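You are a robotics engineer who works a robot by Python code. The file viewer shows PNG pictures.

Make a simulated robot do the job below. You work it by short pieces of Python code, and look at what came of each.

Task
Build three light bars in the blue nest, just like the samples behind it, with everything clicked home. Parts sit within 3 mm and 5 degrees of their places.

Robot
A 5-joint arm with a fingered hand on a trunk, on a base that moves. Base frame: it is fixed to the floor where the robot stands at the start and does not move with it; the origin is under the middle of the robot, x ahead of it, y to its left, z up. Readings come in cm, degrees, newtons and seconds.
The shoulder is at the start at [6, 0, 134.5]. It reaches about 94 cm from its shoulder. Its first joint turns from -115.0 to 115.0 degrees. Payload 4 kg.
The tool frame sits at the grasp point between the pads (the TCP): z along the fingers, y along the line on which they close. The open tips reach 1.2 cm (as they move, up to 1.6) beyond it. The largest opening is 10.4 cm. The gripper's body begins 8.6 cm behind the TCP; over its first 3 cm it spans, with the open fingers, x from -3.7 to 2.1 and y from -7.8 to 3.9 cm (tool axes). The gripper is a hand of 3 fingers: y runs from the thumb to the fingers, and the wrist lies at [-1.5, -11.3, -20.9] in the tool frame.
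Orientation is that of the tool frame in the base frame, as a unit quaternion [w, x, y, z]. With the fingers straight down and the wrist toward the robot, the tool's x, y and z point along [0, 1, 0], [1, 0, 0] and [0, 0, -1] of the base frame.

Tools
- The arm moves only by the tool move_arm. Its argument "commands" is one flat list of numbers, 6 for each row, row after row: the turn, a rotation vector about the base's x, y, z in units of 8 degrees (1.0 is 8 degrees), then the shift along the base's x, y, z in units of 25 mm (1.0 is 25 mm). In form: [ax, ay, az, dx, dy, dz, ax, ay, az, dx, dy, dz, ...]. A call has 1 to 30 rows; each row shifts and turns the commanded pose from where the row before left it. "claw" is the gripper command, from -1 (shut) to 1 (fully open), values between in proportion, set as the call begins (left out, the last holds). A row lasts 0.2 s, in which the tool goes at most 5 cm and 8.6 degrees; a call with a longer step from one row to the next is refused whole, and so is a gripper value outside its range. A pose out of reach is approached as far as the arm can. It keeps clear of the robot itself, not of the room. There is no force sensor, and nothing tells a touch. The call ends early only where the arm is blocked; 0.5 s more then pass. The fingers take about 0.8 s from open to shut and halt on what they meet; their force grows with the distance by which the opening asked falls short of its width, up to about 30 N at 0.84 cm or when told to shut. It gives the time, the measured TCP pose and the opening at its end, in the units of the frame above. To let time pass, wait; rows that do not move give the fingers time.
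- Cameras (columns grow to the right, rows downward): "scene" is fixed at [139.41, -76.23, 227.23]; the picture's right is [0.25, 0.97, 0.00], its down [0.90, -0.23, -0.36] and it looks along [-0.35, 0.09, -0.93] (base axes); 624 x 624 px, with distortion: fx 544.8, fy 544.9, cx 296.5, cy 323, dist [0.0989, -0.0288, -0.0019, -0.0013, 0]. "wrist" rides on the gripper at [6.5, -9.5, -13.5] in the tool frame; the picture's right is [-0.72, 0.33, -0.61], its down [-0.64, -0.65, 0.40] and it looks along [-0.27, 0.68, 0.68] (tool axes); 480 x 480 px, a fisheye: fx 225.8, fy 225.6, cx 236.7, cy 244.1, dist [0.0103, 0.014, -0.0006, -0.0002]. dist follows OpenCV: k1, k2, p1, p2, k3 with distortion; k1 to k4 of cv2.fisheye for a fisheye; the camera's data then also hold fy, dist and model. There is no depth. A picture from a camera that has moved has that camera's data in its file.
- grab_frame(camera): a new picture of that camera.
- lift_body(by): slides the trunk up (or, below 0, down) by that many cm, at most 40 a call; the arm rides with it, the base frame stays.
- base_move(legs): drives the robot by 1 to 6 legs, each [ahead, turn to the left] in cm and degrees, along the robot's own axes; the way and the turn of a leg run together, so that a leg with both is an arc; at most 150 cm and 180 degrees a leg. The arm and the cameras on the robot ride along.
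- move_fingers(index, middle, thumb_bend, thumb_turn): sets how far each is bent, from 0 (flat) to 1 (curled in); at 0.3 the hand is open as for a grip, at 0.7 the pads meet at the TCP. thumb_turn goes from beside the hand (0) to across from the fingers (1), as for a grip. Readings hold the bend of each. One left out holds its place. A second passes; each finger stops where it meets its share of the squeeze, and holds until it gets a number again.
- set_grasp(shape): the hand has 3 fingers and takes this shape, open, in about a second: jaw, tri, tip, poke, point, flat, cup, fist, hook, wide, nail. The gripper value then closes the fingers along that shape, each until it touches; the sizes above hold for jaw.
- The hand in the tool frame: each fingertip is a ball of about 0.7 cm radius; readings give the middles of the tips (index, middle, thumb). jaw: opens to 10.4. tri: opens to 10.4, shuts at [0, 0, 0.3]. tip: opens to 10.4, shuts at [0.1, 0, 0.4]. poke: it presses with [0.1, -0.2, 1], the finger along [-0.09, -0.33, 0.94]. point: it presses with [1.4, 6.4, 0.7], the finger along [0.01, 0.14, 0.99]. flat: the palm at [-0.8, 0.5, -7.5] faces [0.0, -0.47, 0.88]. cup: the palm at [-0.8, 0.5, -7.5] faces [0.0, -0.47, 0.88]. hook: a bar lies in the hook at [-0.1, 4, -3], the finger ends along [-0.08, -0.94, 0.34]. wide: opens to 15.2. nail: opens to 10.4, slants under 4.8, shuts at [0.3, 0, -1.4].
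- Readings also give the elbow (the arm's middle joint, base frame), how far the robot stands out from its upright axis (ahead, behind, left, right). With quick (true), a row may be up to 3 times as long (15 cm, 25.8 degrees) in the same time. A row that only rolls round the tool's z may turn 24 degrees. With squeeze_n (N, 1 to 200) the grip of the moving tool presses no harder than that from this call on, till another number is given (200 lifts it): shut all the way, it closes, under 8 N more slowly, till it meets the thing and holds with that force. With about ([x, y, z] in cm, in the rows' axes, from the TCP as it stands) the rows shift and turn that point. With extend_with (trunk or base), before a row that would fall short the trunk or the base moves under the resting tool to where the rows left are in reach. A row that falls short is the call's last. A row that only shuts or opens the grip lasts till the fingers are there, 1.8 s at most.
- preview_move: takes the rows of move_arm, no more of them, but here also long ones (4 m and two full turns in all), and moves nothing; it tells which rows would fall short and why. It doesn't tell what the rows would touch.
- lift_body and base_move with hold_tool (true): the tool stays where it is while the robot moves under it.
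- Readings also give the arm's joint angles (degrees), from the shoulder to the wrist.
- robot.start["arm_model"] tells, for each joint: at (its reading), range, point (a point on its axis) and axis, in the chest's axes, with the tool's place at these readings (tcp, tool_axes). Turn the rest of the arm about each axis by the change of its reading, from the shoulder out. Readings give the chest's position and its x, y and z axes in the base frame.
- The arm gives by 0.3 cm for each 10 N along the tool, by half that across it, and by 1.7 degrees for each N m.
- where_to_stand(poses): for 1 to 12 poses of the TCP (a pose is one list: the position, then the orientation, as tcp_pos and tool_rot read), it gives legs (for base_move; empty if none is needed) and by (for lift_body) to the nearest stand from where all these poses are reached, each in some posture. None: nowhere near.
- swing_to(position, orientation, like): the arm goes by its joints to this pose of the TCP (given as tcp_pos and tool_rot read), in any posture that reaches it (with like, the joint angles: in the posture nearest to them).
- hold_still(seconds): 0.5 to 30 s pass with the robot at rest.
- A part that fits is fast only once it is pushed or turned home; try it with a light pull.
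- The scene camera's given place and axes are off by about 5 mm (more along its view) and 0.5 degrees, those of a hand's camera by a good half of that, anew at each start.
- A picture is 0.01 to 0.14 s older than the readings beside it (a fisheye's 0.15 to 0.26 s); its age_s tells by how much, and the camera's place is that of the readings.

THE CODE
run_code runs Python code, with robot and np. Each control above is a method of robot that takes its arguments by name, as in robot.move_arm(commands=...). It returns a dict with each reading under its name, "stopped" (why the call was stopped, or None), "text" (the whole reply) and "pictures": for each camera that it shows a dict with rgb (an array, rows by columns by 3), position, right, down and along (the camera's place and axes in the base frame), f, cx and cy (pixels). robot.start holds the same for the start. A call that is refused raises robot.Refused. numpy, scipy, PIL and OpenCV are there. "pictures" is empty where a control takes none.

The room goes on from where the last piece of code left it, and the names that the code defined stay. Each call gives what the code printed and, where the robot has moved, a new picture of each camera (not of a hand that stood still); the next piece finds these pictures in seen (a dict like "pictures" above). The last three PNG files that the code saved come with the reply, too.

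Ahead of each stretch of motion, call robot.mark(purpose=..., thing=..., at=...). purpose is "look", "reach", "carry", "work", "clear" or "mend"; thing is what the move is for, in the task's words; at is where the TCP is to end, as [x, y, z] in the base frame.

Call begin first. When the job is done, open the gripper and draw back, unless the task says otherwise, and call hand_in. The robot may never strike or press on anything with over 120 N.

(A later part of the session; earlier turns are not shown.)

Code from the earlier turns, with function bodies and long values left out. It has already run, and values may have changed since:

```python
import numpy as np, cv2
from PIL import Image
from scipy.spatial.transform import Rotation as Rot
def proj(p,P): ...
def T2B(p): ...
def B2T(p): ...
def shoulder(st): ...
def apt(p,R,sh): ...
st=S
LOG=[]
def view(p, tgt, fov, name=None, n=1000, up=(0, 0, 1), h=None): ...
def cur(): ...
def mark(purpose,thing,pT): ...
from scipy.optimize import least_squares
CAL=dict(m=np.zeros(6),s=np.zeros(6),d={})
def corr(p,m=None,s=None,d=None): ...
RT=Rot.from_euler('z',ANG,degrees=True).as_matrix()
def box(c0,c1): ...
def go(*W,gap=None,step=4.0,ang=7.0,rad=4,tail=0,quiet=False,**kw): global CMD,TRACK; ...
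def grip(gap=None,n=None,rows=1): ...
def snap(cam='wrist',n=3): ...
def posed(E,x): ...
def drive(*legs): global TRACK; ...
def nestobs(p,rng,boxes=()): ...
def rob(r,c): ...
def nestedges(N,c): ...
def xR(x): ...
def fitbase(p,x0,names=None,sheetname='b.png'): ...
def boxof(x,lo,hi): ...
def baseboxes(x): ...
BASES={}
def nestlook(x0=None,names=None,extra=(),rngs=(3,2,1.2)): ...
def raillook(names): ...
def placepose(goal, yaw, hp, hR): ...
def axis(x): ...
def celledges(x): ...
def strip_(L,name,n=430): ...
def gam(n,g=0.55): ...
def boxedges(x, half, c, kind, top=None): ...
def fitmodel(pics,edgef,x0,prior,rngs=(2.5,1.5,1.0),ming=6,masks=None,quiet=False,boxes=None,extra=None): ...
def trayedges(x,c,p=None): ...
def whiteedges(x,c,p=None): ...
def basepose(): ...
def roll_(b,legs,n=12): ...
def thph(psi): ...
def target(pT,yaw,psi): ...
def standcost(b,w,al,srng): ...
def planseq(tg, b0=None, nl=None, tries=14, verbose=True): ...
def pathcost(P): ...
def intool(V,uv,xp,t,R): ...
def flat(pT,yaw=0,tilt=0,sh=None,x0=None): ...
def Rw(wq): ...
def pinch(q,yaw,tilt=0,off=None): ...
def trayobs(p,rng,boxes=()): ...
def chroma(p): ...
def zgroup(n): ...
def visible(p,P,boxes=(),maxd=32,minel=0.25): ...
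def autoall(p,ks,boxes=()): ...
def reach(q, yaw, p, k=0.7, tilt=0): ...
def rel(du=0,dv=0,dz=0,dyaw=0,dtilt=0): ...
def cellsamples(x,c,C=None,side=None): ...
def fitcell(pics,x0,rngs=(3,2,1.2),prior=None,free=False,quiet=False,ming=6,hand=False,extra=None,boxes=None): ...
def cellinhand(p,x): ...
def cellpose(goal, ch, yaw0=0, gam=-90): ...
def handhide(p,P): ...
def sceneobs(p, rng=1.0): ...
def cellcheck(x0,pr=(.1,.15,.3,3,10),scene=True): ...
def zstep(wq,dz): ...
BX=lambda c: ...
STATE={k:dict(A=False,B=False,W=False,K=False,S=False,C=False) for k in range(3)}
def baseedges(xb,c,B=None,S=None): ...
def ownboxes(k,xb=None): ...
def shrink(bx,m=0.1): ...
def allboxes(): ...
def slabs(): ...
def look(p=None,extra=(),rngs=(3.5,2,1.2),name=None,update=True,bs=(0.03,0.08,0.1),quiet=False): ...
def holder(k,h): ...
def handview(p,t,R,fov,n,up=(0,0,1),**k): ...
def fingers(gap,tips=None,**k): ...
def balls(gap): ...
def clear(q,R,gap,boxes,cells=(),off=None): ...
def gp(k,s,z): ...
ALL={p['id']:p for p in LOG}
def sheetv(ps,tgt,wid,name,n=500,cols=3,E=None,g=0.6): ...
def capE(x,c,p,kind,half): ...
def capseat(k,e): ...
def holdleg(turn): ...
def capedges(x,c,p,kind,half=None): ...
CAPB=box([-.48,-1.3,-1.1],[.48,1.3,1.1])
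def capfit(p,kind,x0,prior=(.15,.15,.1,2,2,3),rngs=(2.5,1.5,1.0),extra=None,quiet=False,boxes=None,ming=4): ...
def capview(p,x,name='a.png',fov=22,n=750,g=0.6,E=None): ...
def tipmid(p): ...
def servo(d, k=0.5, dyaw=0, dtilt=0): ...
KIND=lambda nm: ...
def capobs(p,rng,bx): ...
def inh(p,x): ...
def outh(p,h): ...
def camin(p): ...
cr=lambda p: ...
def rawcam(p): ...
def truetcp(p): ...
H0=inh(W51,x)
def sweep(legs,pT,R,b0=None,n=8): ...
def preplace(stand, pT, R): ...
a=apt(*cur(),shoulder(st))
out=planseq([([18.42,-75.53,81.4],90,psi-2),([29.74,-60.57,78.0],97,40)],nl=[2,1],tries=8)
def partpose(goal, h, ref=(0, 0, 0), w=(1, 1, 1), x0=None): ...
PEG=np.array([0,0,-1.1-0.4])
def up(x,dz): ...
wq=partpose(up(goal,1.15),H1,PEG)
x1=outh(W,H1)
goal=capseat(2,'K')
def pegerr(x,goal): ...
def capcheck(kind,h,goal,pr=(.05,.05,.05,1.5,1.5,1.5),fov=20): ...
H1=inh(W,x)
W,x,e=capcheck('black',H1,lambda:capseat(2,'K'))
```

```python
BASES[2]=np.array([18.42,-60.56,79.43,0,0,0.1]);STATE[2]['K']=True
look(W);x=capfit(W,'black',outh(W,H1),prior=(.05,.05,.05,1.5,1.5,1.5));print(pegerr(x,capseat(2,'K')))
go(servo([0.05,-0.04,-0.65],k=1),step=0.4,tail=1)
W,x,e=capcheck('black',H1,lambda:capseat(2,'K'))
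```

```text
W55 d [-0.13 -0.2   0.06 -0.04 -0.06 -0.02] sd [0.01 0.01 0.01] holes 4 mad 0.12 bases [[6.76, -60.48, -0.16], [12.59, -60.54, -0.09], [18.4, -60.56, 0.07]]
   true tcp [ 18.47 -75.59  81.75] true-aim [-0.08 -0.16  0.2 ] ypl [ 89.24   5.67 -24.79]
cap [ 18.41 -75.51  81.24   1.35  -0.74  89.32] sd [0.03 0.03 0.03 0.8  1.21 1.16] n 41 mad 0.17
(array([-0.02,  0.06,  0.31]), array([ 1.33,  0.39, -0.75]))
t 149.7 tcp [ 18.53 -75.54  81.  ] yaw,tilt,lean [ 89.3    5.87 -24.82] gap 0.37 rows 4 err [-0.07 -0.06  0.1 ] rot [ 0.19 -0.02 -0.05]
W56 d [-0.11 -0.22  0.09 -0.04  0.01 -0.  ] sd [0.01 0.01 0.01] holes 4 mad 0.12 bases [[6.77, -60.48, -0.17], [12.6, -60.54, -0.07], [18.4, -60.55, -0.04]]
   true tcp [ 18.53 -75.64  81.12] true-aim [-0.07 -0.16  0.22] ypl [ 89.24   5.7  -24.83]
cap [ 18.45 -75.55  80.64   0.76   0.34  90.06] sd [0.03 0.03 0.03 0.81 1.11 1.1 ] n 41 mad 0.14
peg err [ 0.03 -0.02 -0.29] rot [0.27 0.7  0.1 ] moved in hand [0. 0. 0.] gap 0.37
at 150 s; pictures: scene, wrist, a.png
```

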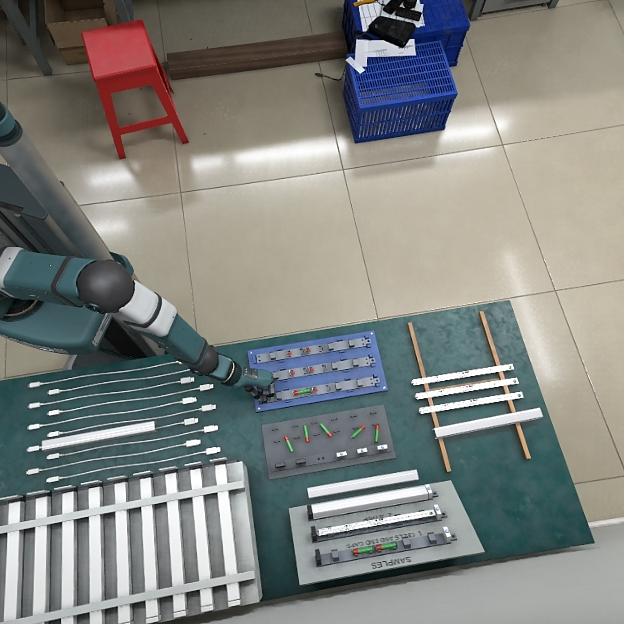

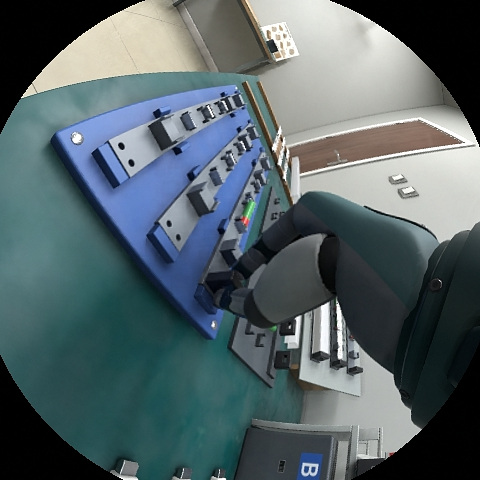

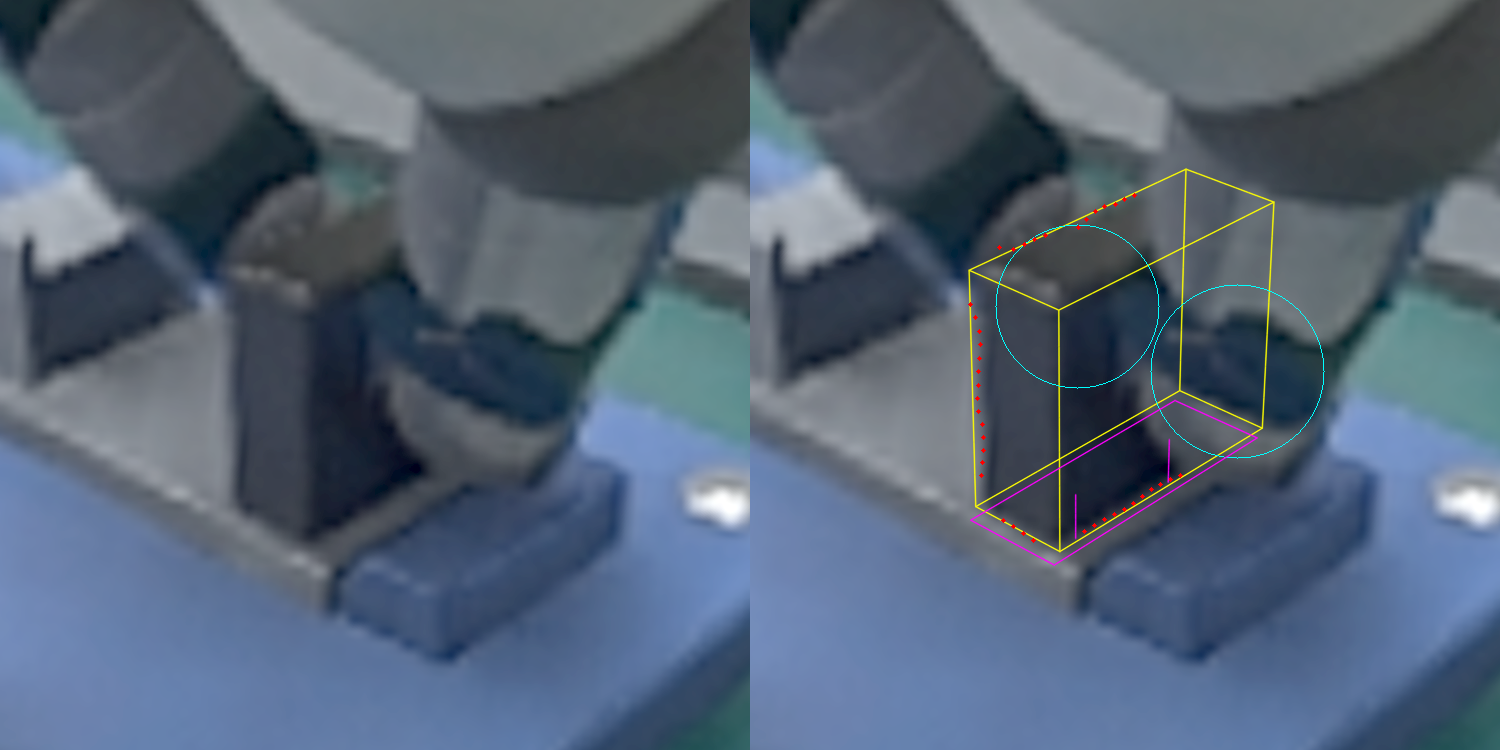

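```python
mark('work','black end cap',B2T(cur()[0])-[0,0,0.2])
Wb=W
go(rel(0,0,-0.65),step=0.35,tail=1)
W,x,e=capcheck('black',H1,lambda:capseat(2,'K'),pr=(.08,.08,.15,2,2,2));print(st['fingertips'])
```

```text
t 150.7 tcp [ 18.6  -75.61  80.97] yaw,tilt,lean [ 89.32   5.99 -24.84] gap 0.4 rows 4 err [ 0.   -0.14  0.72] rot [ 0.31 -0.04 -0.03]
W57 d [-0.15 -0.17  0.05  0.01  0.01  0.03] sd [0.01 0.01 0.01] holes 4 mad 0.12 bases [[6.77, -60.48, -0.2], [12.6, -60.55, -0.09], [18.43, -60.55, -0.02]]
   true tcp [ 18.56 -75.62  81.06] true-aim [-0.04 -0.15  0.81] ypl [ 89.22   5.83 -24.96]
cap [ 18.52 -75.54  80.61  -0.2   -0.37  89.9 ] sd [0.05 0.05 0.04 0.89 1.51 1.33] n 36 mad 0.11
peg err [ 0.1  -0.02 -0.32] rot [ 0.11 -0.37 -0.08] moved in hand [-0.04  0.   -0.01] gap 0.4
[[0.05, 0.77, 0.36], [-0.84, -0.26, -5.88], [0.04, -0.95, 0.15]]
at 151 s; pictures: scene, wrist, a.png
```

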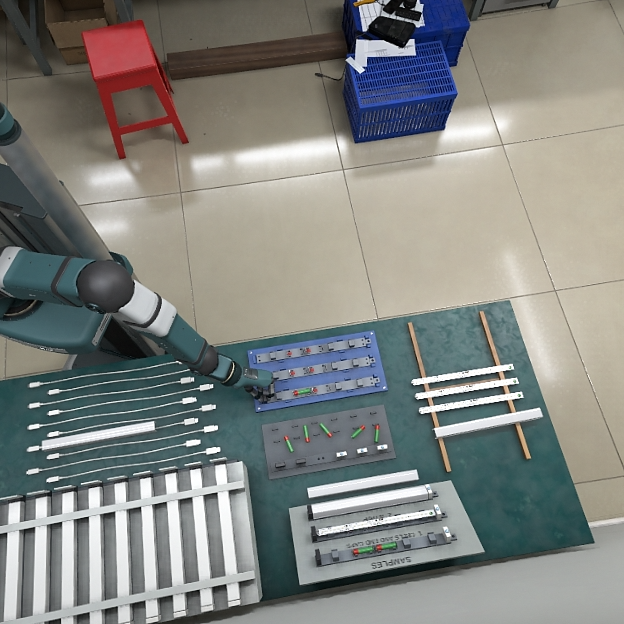

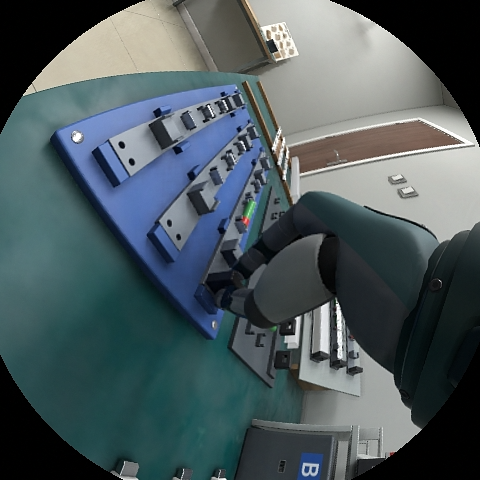

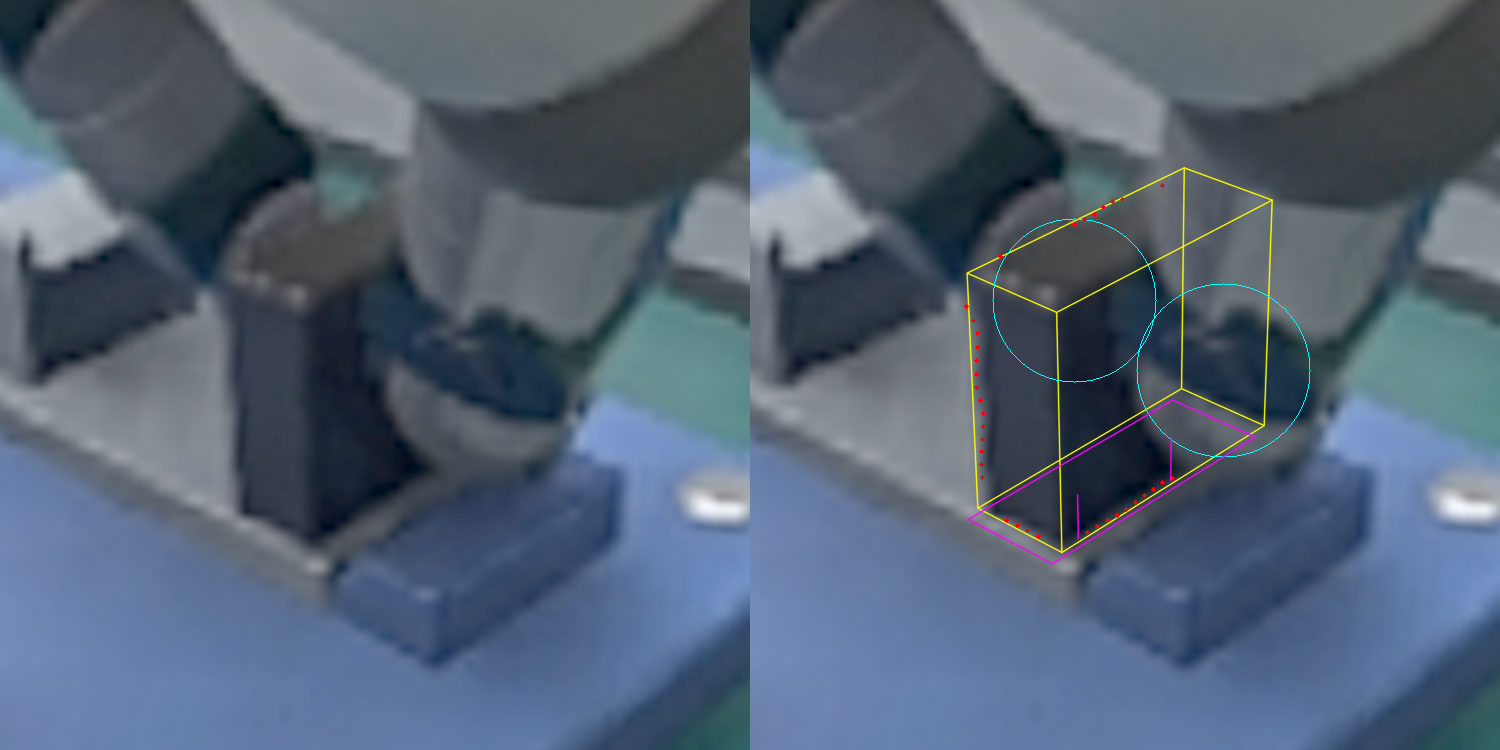

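```python
Wp_=W
go(rel(0,0,1.15),step=0.45,tail=1)
W=look(update=False);x=capfit(W,'black',outh(W,H1),prior=(.08,.08,.15,2,2,2));capview(W,x,fov=24,E=posed(box([-1.3,-15.6,-.55],[1.3,15.6,0]),BASES[2]));print(pegerr(x,capseat(2,'K')),st['fingertips'])
```

```text
t 151.8 tcp [ 18.59 -75.44  81.35] yaw,tilt,lean [ 89.13   5.68 -24.84] gap 0.4 rows 5 err [-0.    0.03 -0.05] rot [-0.    0.01 -0.21]
W58 d [-0.23  0.13 -0.21 -0.32  0.04 -0.15] sd [0.01 0.02 0.01] holes 4 mad 0.19 bases [[6.77, -60.69, -0.26], [12.58, -60.17, -0.05], [18.4, -60.49, 0.04]]
   true tcp [ 18.58 -75.25  81.22] true-aim [-0.01  0.22 -0.17] ypl [ 89.14   5.46 -24.77]
cap [ 18.53 -75.13  80.7    1.22  -0.98  89.63] sd [0.05 0.05 0.04 0.92 1.41 1.37] n 37 mad 0.15
(array([ 0.09,  0.43, -0.23]), array([ 1.4 ,  0.15, -0.35])) [[0.09, 0.76, 0.45], [-0.84, -0.26, -5.88], [0.15, -0.98, 0.18]]
at 152 s; pictures: scene, wrist, a.png
```

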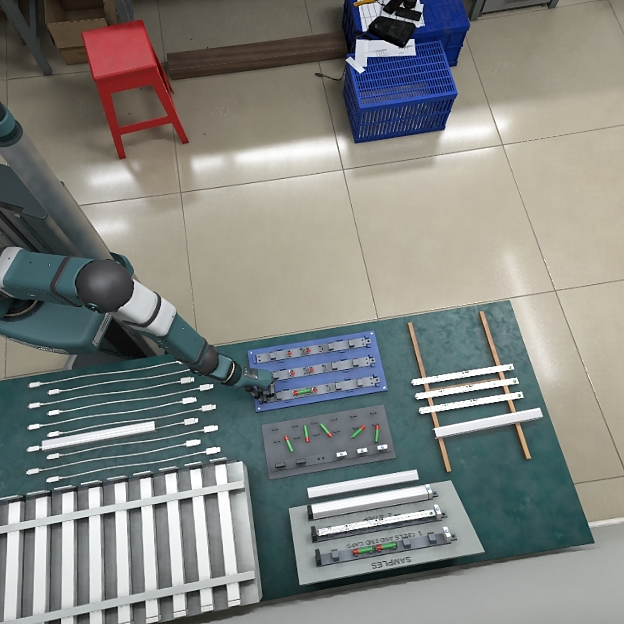

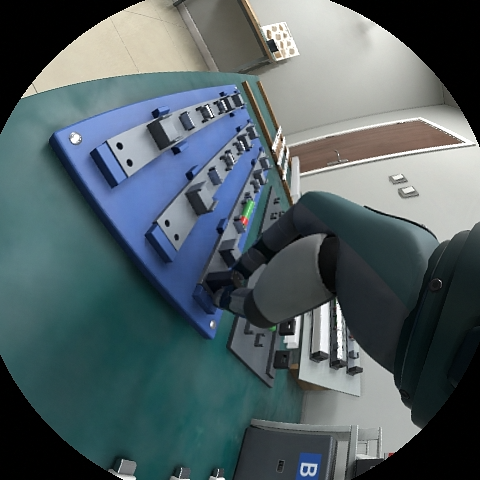

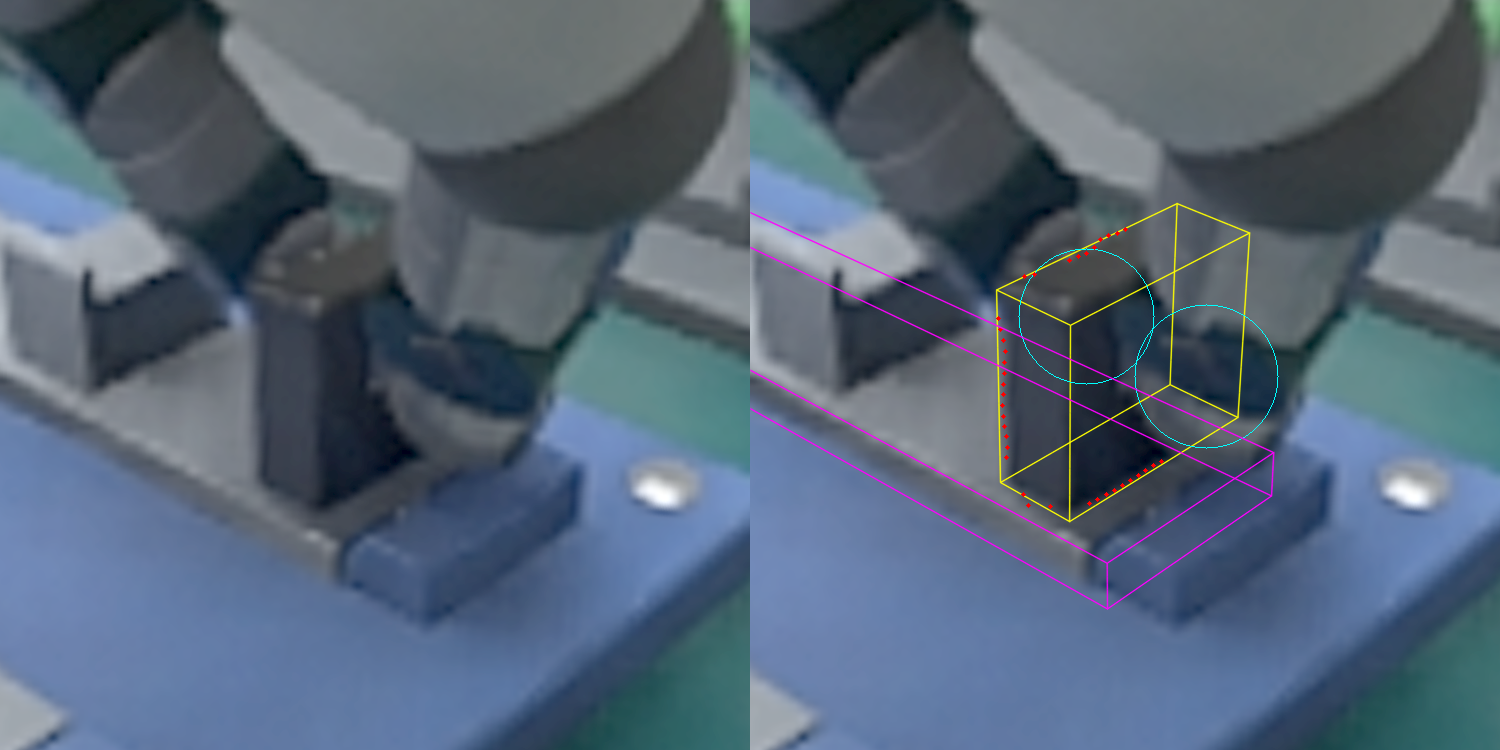

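```python
CAL['d'][W['id']]=CAL['d'][Wp_['id']].copy()
mark('mend','black end cap',B2T(cur()[0]))
go(rel(0,0,-0.55),step=0.4,quiet=True)
grip(1.9)
go(rel(0,0,0.6),step=0.6,quiet=True)
grip(n=30)
W=look(update=False);x=capfit(W,'black',up(capseat(2,'K'),0.08),prior=(.05,.05,.1,2,2,2));H2=inh(W,x);capview(W,x,fov=20,E=posed(box([-1.3,-15.6,-.55],[1.3,15.6,0]),BASES[2]));print(pegerr(x,capseat(2,'K')),tipmid(W)-x[:3])
```

```text
t 153.9 tcp [ 18.61 -75.5   80.78] [ 89.27   5.76 -24.82] gap 2.0 bend [0.61, 0.96, 0.61, 1.0] tips [[-0.08, 1.66, 0.39], [-0.76, -0.4, -5.12], [0.0, -2.16, 0.43]]
t 156.5 tcp [ 18.65 -75.35  81.31] [ 89.27   5.77 -24.85] gap 0.21 bend [0.69, 0.97, 0.68, 1.0] tips [[0.16, 0.7, 0.44], [-0.93, -0.34, -5.29], [0.02, -1.05, 0.33]]
W59 d [-0.13 -0.2  -0.06 -0.07 -0.05 -0.02] sd [0.01 0.01 0.01] holes 4 mad 0.13 bases [[6.77, -60.48, -0.19], [12.59, -60.54, -0.08], [18.44, -60.55, 0.02]]
   true tcp [ 18.6  -75.52  81.44] true-aim [ 0.01 -0.04  0.  ] ypl [ 89.21   5.64 -24.8 ]
cap [ 18.48 -75.53  80.68  -0.18  -1.43  90.81] sd [0.03 0.03 0.03 0.8  1.14 1.14] n 46 mad 0.09
(array([ 0.08,  0.01, -0.25]), array([ 0.79, -1.02,  0.83])) [ 0.2  -0.12  0.36]
at 157 s; pictures: scene, wrist, a.png
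```

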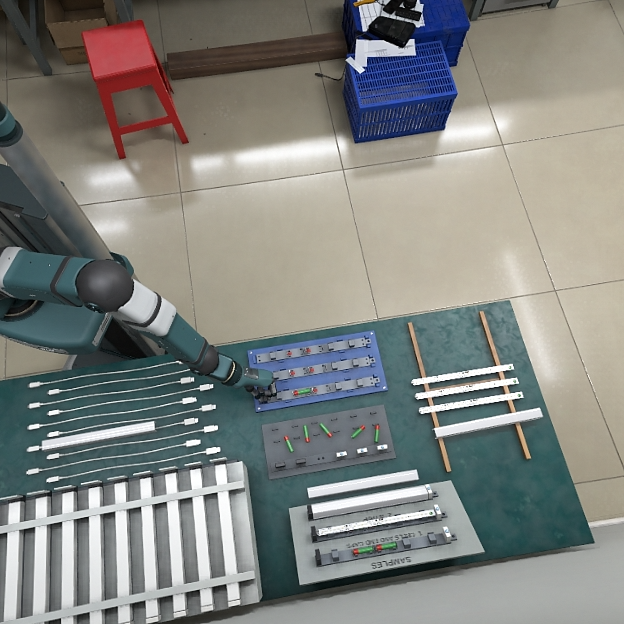

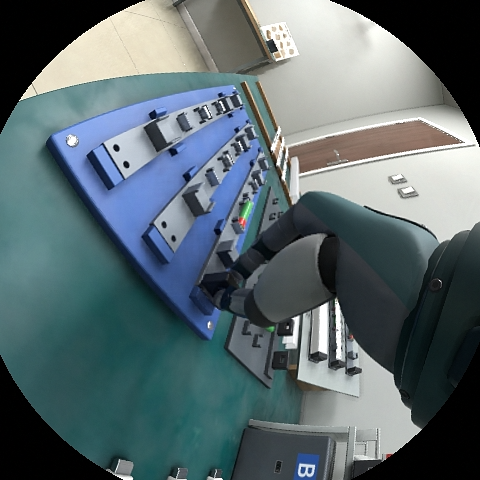

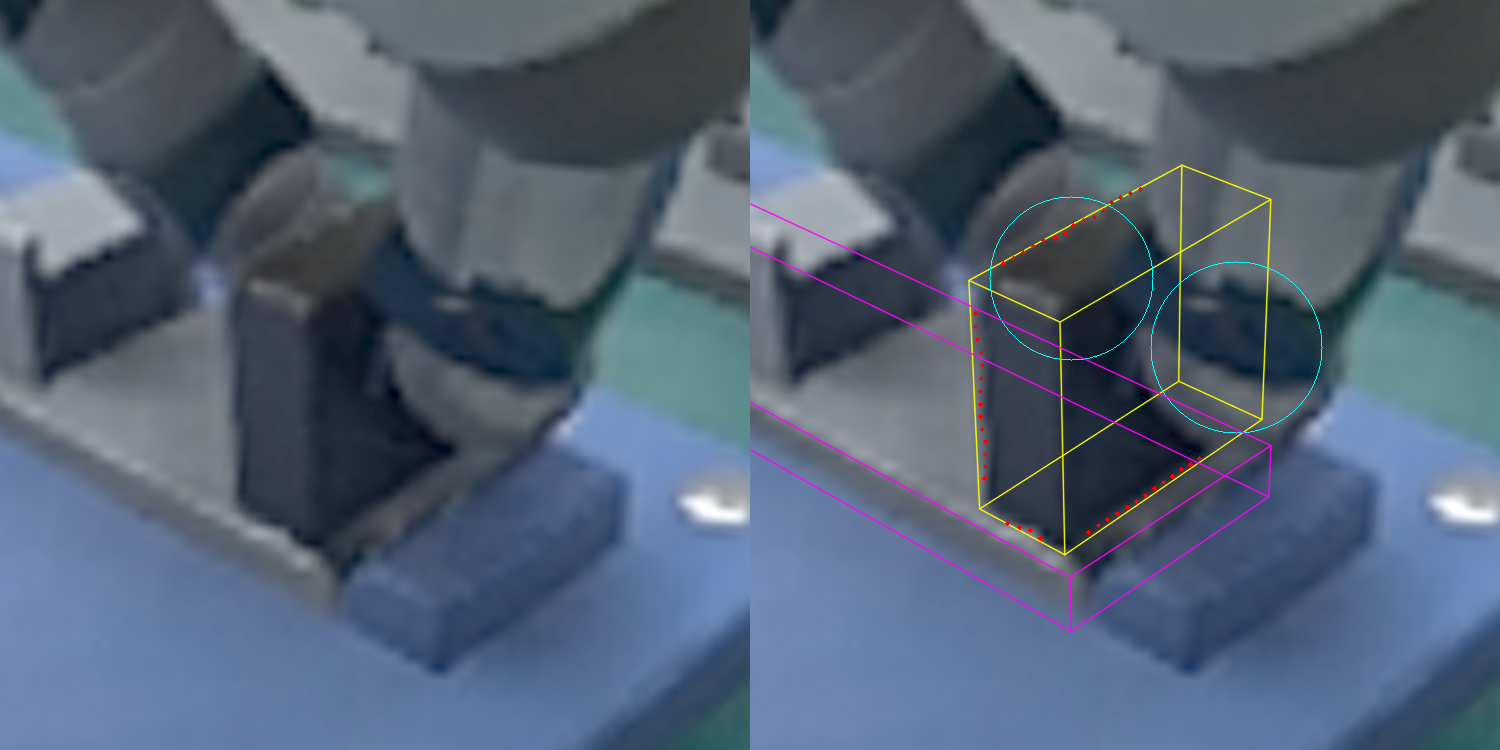

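```python
mark('work','black end cap',B2T(cur()[0])-[0,0,0.2])
W59=W
go(rel(0,0,-1.1),step=0.4,tail=1)
W=look(update=False);x=capfit(W,'black',up(capseat(2,'K'),0.08),prior=(.05,.05,.15,2,2,2));capview(W,x,fov=20,E=posed(box([-1.3,-15.6,-.55],[1.3,15.6,0]),BASES[2]));print(pegerr(x,capseat(2,'K')),tipmid(W)-x[:3],st['fingertips'])
def cmpv(ps,tgt,fov=14,name='b.png',n=500,g=0.6):
    Image.fromarray(np.hstack([((view(corr(p),tgt,fov,n=n)['rgb']/255.)**g*255).astype(np.uint8) for p in ps])).save(name)
cmpv([Wp_,W59,W],capseat(2,'K')[:3]-[0.6,0,0.5])
```

```text
t 157.7 tcp [ 18.59 -75.28  81.07] yaw,tilt,lean [ 89.27   6.25 -25.05] gap 0.2 rows 5 err [-0.01  0.2   0.73] rot [ 0.56 -0.26 -0.1 ]
W60 d [-0.12 -0.22  0.11 -0.19 -0.02 -0.06] sd [0.01 0.01 0.01] holes 4 mad 0.12 bases [[6.77, -60.48, -0.2], [12.59, -60.55, -0.09], [18.42, -60.5, 0.13]]
   true tcp [ 18.59 -75.47  81.22] true-aim [-0.01  0.    0.88] ypl [ 89.24   6.16 -25.04]
cap [ 18.47 -75.53  80.66   0.66  -2.84  91.4 ] sd [0.03 0.04 0.03 0.82 1.21 1.13] n 42 mad 0.11
(array([ 0.08,  0.05, -0.27]), array([ 2.22, -1.38,  1.43])) [0.29 0.01 0.32] [[0.08, 0.85, 0.41], [-0.85, -0.24, -5.94], [-0.2, -1.0, 0.15]]
at 158 s; pictures: scene, wrist, a.png, b.png
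```

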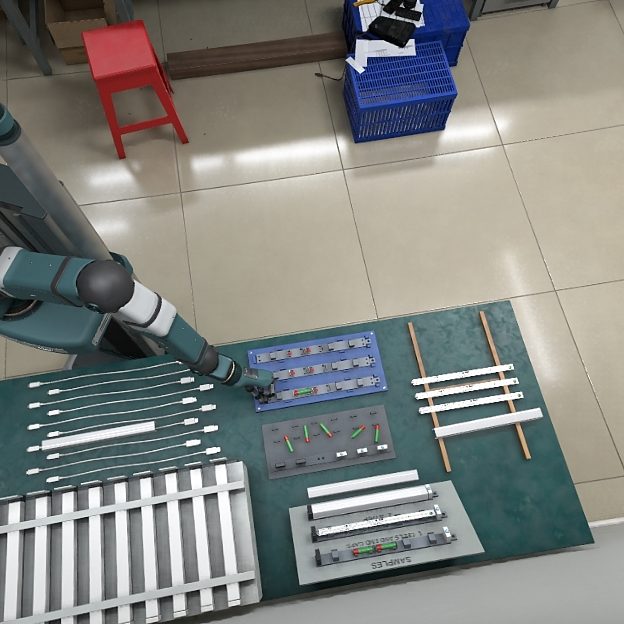

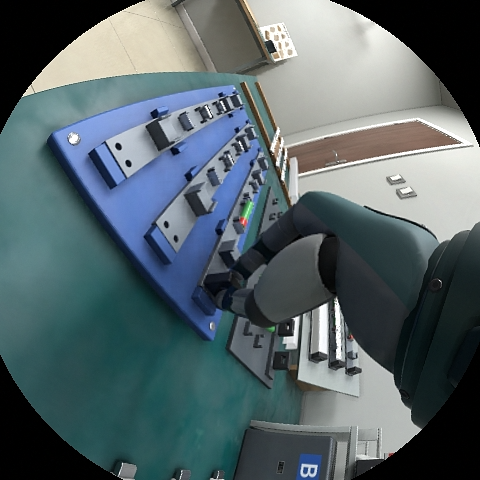

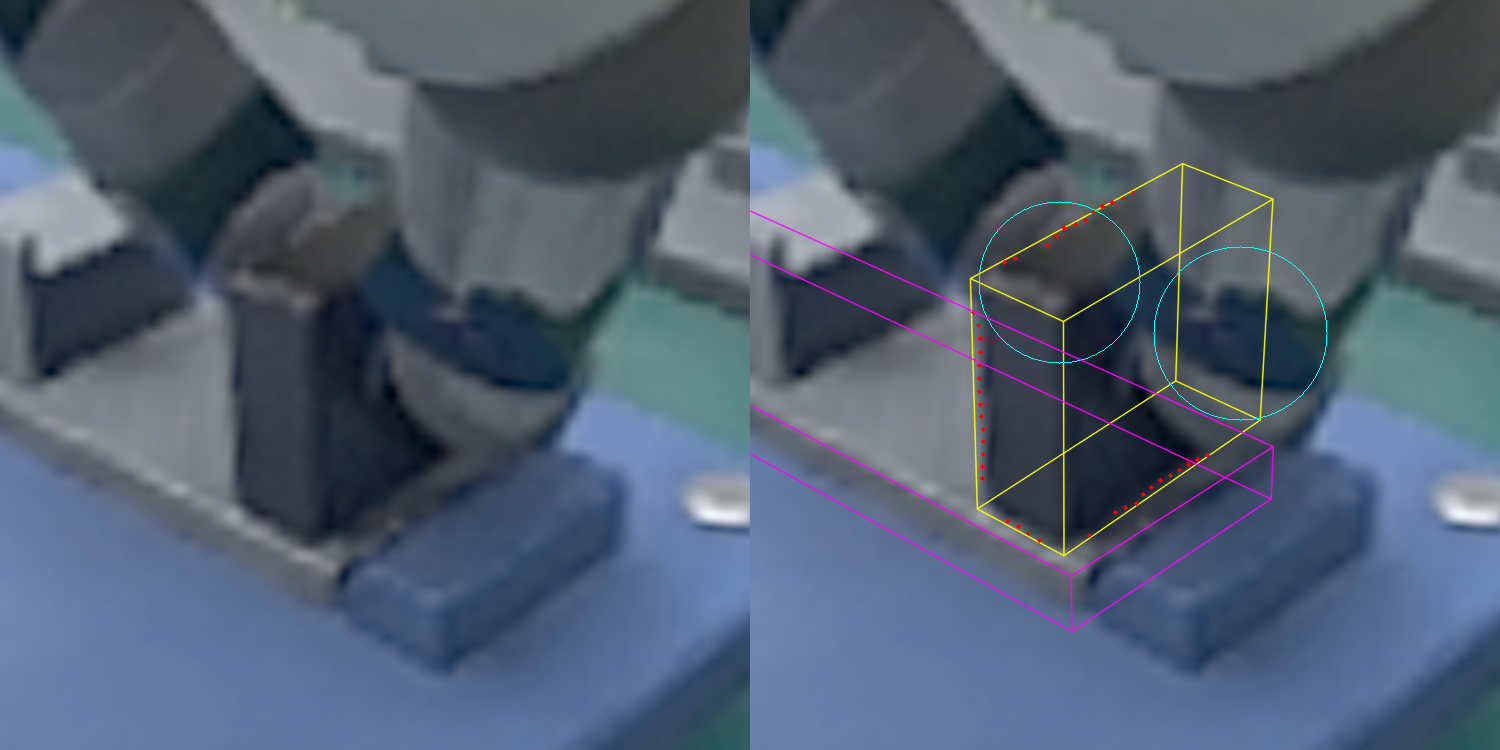

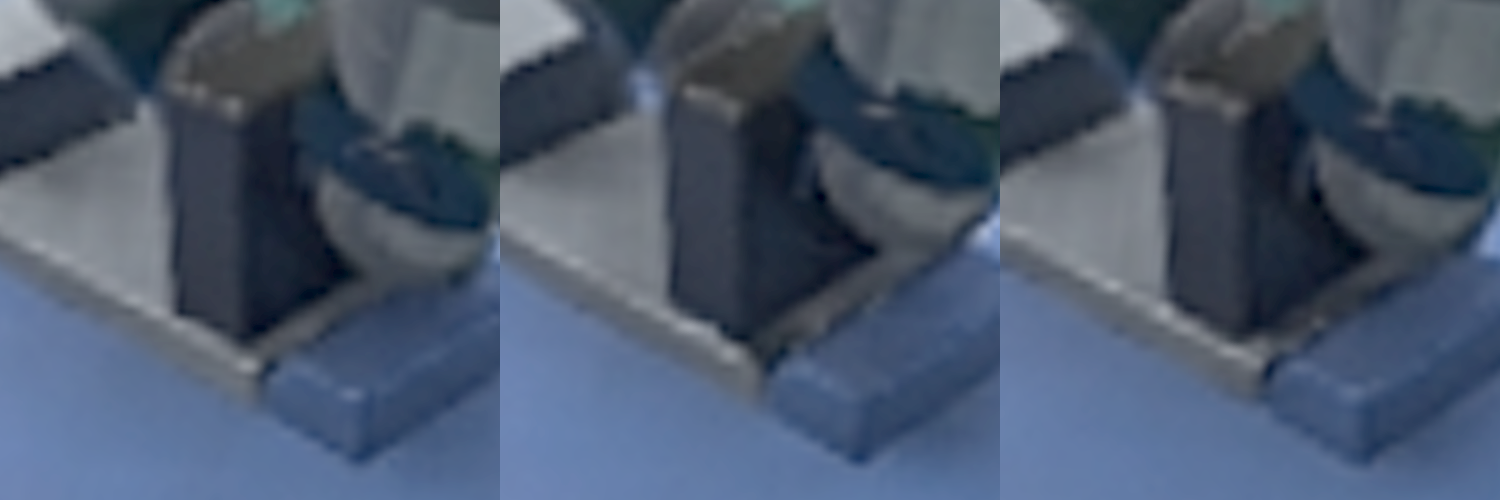

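```python
W60=W;W58=[p for p in LOG if p['id']=='W58'][0];W56=[p for p in LOG if p['id']=='W56'][0]
def relook(p,d0=None,**kw):
    # localise again, starting from the camera pose that the readings of the tool suggest
    best=None
    for d in ([d0] if d0 is not None else [])+[np.r_[a,b,c,0,0,0] for a in(-.15,.15) for b in(-.2,.1) for c in(-.15,.15)]:
        CAL['d'][p['id']]=np.array(d,float);look(p,update=False,quiet=True,rngs=(2,1.2),**kw);pc=corr(p)
        dev=sum(np.abs(p['bases'][k]-BASES[k])[:2].sum() for k in range(3));o=nestobs(p,1.0,allboxes()+slabs())
        r=np.abs(((proj(pc,T2B(o['P']))-o['q'])*o['n']).sum(1))[o['ok']];sc=(r<0.35).sum()-100*dev
        if best is None or sc>best[0]: best=(sc,CAL['d'][p['id']].copy())
    CAL['d'][p['id']]=best[1];return look(p,rngs=(1.2,),update=False)
relook(W58);print(truetcp(W58)[0])
cmpv([W56,Wp_,W58],capseat(2,'K')[:3]-[0.6,0,0.5])
ims=[]
for i in ['W37','W39','W48']:
    p=ALL.get(i) or [q for q in LOG if q['id']==i][0];ims.append(view(corr(p),[59.5,-76,86.5],22,n=500)['rgb'])
Image.fromarray(np.hstack(ims)).save('a.png');gam('a.png',0.6)
```

```text
W58 d [-0.22 -0.25 -0.22 -0.15  0.01 -0.1 ] sd [0.01 0.01 0.01] holes 4 mad 0.12 bases [[6.77, -60.48, -0.2], [12.59, -60.55, -0.09], [18.42, -60.56, -0.0]]
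[ 18.59 -75.62  81.22]
at 158 s; pictures: b.png, a.png
```

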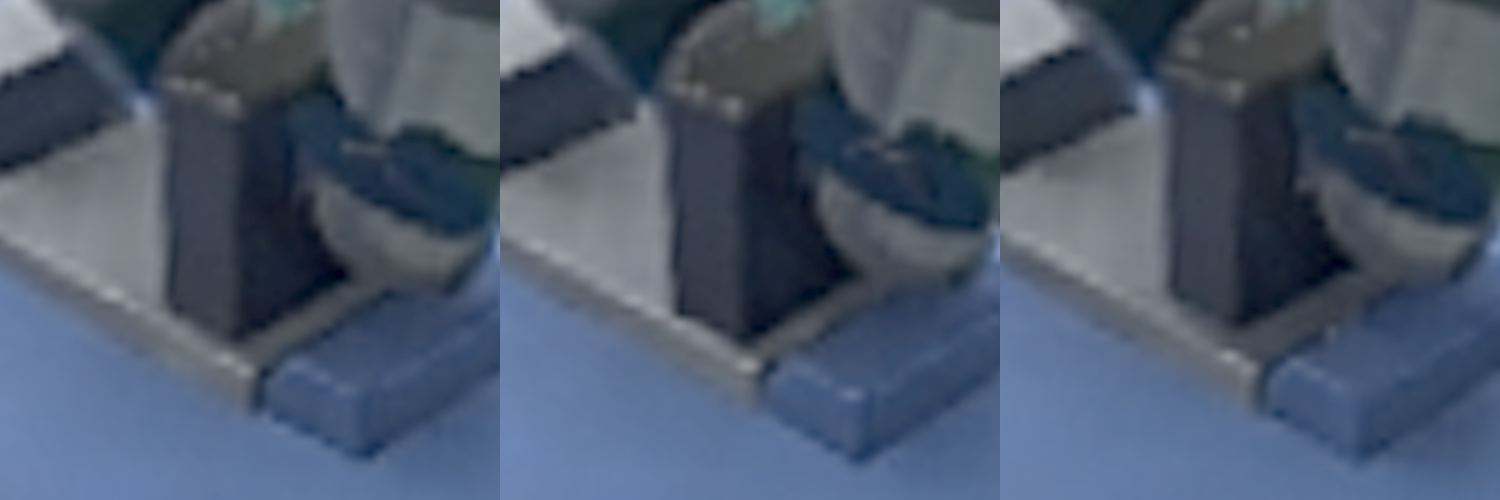

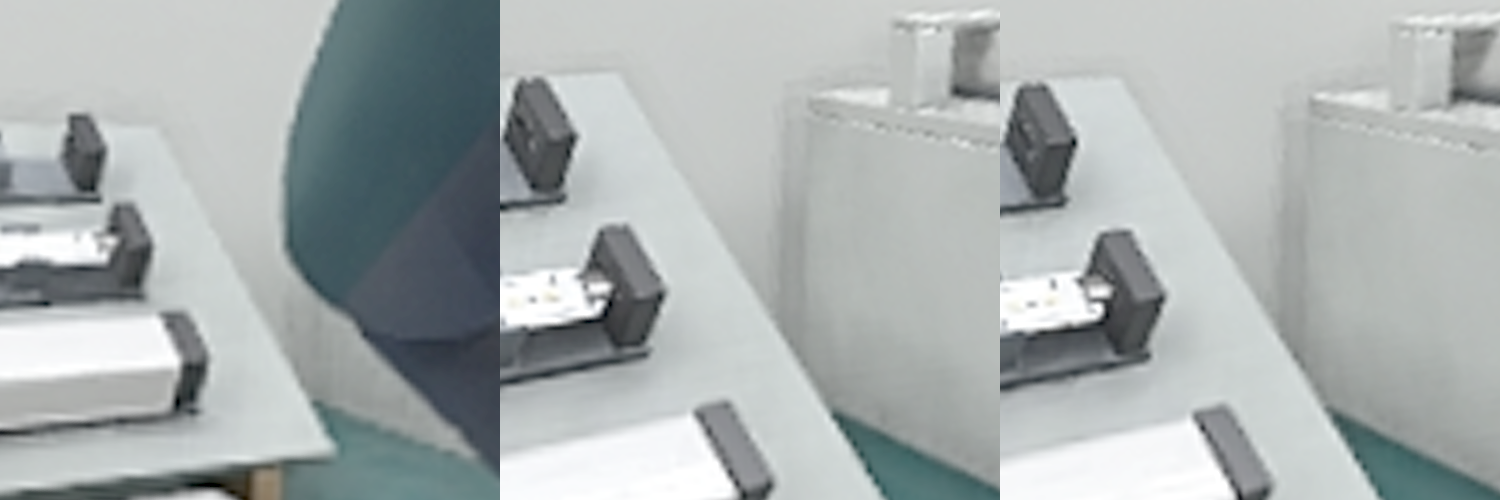

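```python
go(rel(0,0,1.55),step=0.5,tail=1)
W=snap();relook(W);x=capfit(W,'black',up(capseat(2,'K'),0.3),prior=(.05,.05,.25,2,2,2));capview(W,x,fov=30,E=posed(box([-1.3,-15.6,-.55],[1.3,15.6,0]),BASES[2]));print(pegerr(x,capseat(2,'K')),tipmid(W)-x[:3],st['fingertips'])
cmpv([W59,W60,W],capseat(2,'K')[:3]-[0.6,0,0.5])
```

```text
t 159.2 tcp [ 18.63 -75.31  81.64] yaw,tilt,lean [ 89.27   5.76 -24.82] gap 0.17 rows 6 err [ 0.04  0.16 -0.25] rot [ 0.08  0.06 -0.07]
W61 d [-0.18 -0.26 -0.08 -0.13 -0.02 -0.13] sd [0.01 0.01 0.01] holes 4 mad 0.14 bases [[6.77, -60.48, -0.19], [12.59, -60.54, -0.06], [18.49, -60.43, -0.03]]
   true tcp [ 18.56 -75.56  81.8 ] true-aim [-0.04 -0.09 -0.1 ] ypl [ 89.2    5.66 -24.78]
cap [ 18.49 -75.55  81.03   0.32  -1.07  91.49] sd [0.03 0.04 0.03 0.83 1.19 1.15] n 45 mad 0.11
(array([ 0.07, -0.01,  0.1 ]), array([ 0.88, -0.48,  1.51])) [ 0.17 -0.15  0.46] [[0.14, 0.66, 0.37], [-0.85, -0.24, -5.94], [-0.08, -0.99, 0.23]]
at 159 s; pictures: scene, wrist, a.png, b.png
```

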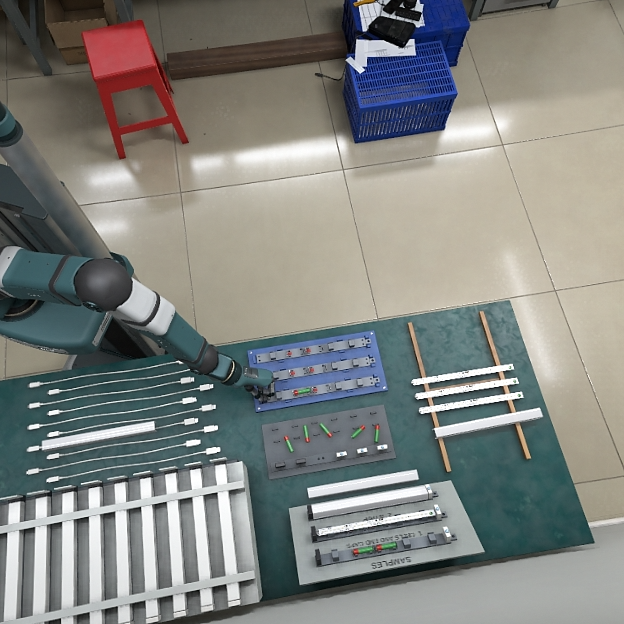

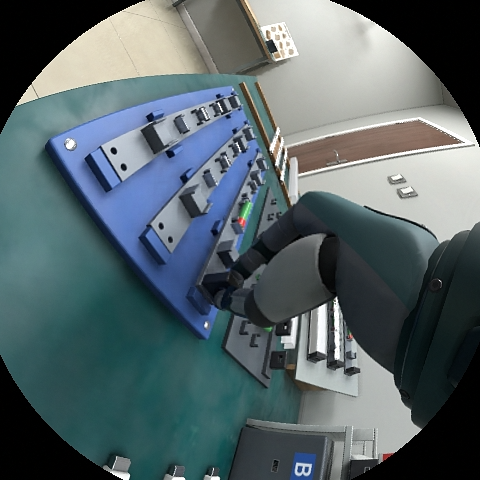

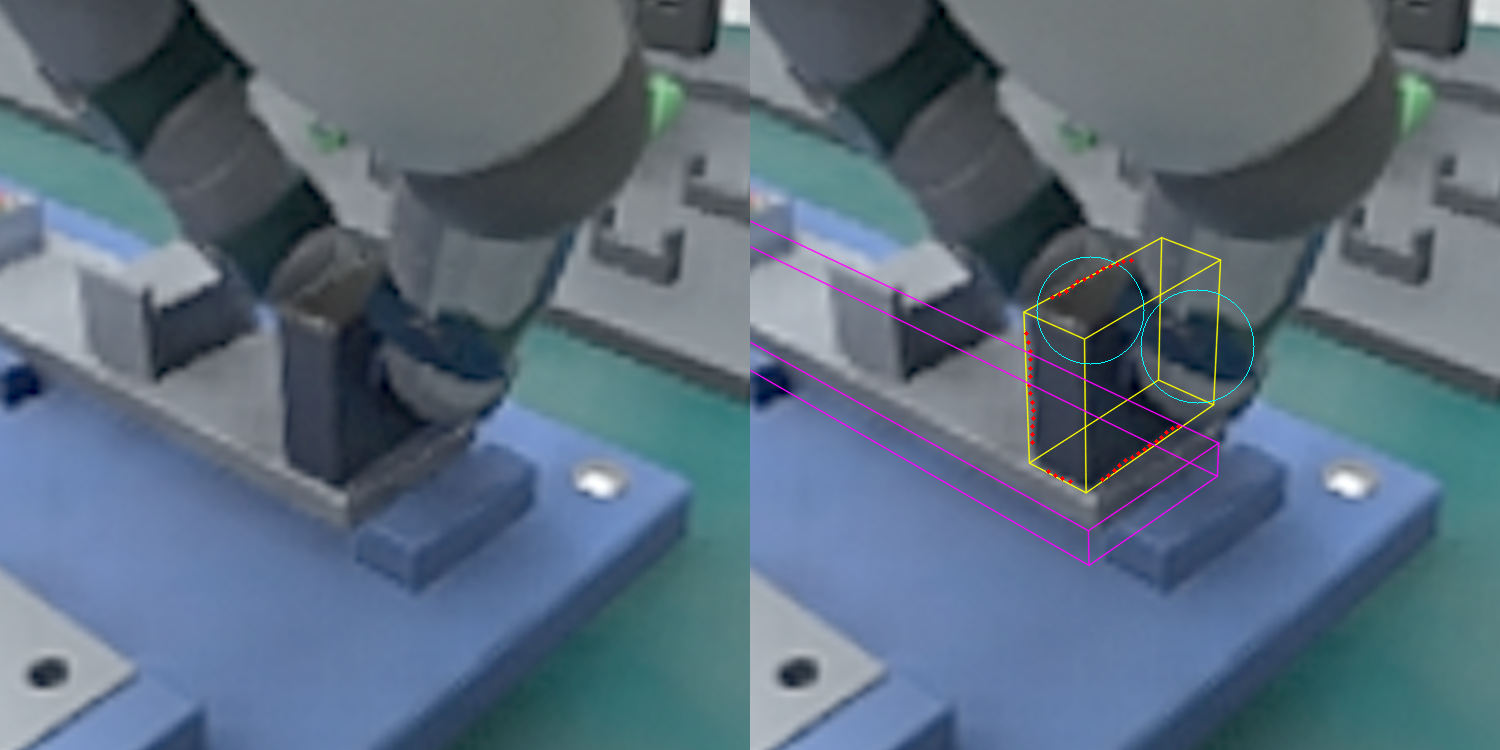

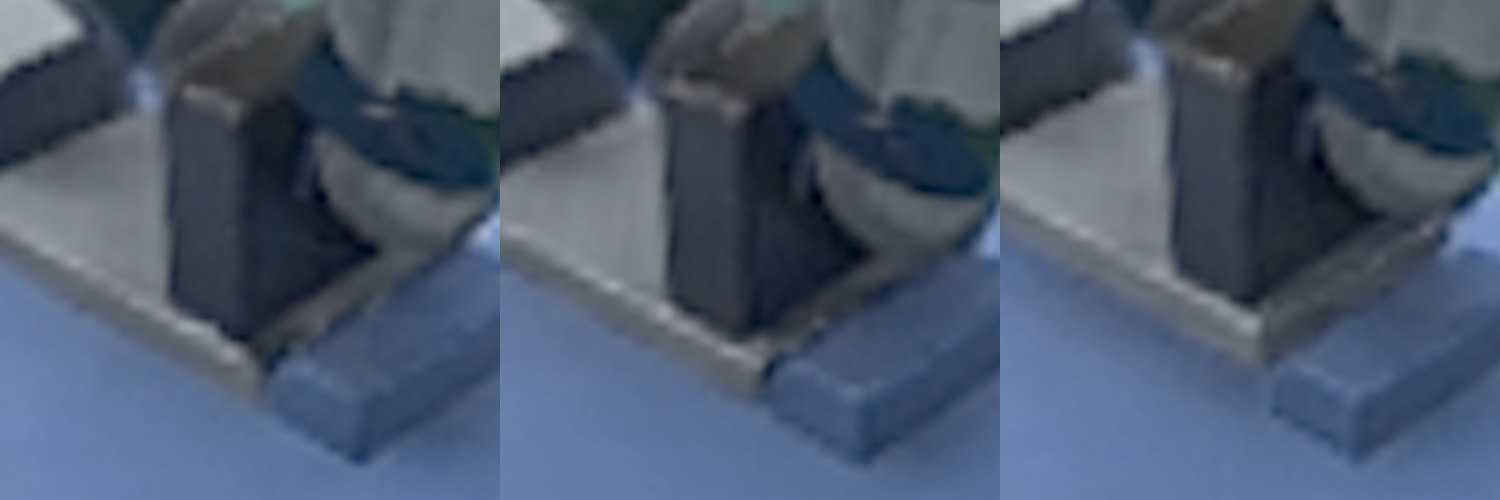

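```python
go(rel(0,0,-0.7),step=0.5,quiet=True)
mark('clear','black end cap',B2T(cur()[0])+[0,0,5])
grip(2.2)
go(rel(0,0,5),tail=1)
W=look(name='a.png')
```

```text
t 161.4 tcp [ 18.54 -75.48  81.2 ] [ 89.27   5.77 -24.85] gap 2.47 bend [0.6, 0.94, 0.6, 1.0] tips [[-0.01, 1.89, 0.45], [-0.95, -0.41, -4.94], [-0.03, -1.95, 0.26]]
t 162.4 tcp [ 18.37 -75.45  86.19] yaw,tilt,lean [ 89.29   5.88 -24.84] gap 2.46 rows 4 err [-0.22  0.02 -0.01] rot [ 0.2   0.05 -0.05]
W62 d [ 0.06  0.08 -0.31 -0.22  0.02 -0.14] sd [0.01 0.02 0.01] holes 4 mad 0.17 bases [[6.75, -60.94, -0.48], [12.58, -60.24, -0.04], [18.42, -60.49, 0.05]]
   true tcp [ 18.56 -75.27  85.74] true-aim [-0.04  0.21 -0.46] ypl [ 89.14   5.55 -24.76]
at 162 s; pictures: scene, wrist, a.png
```

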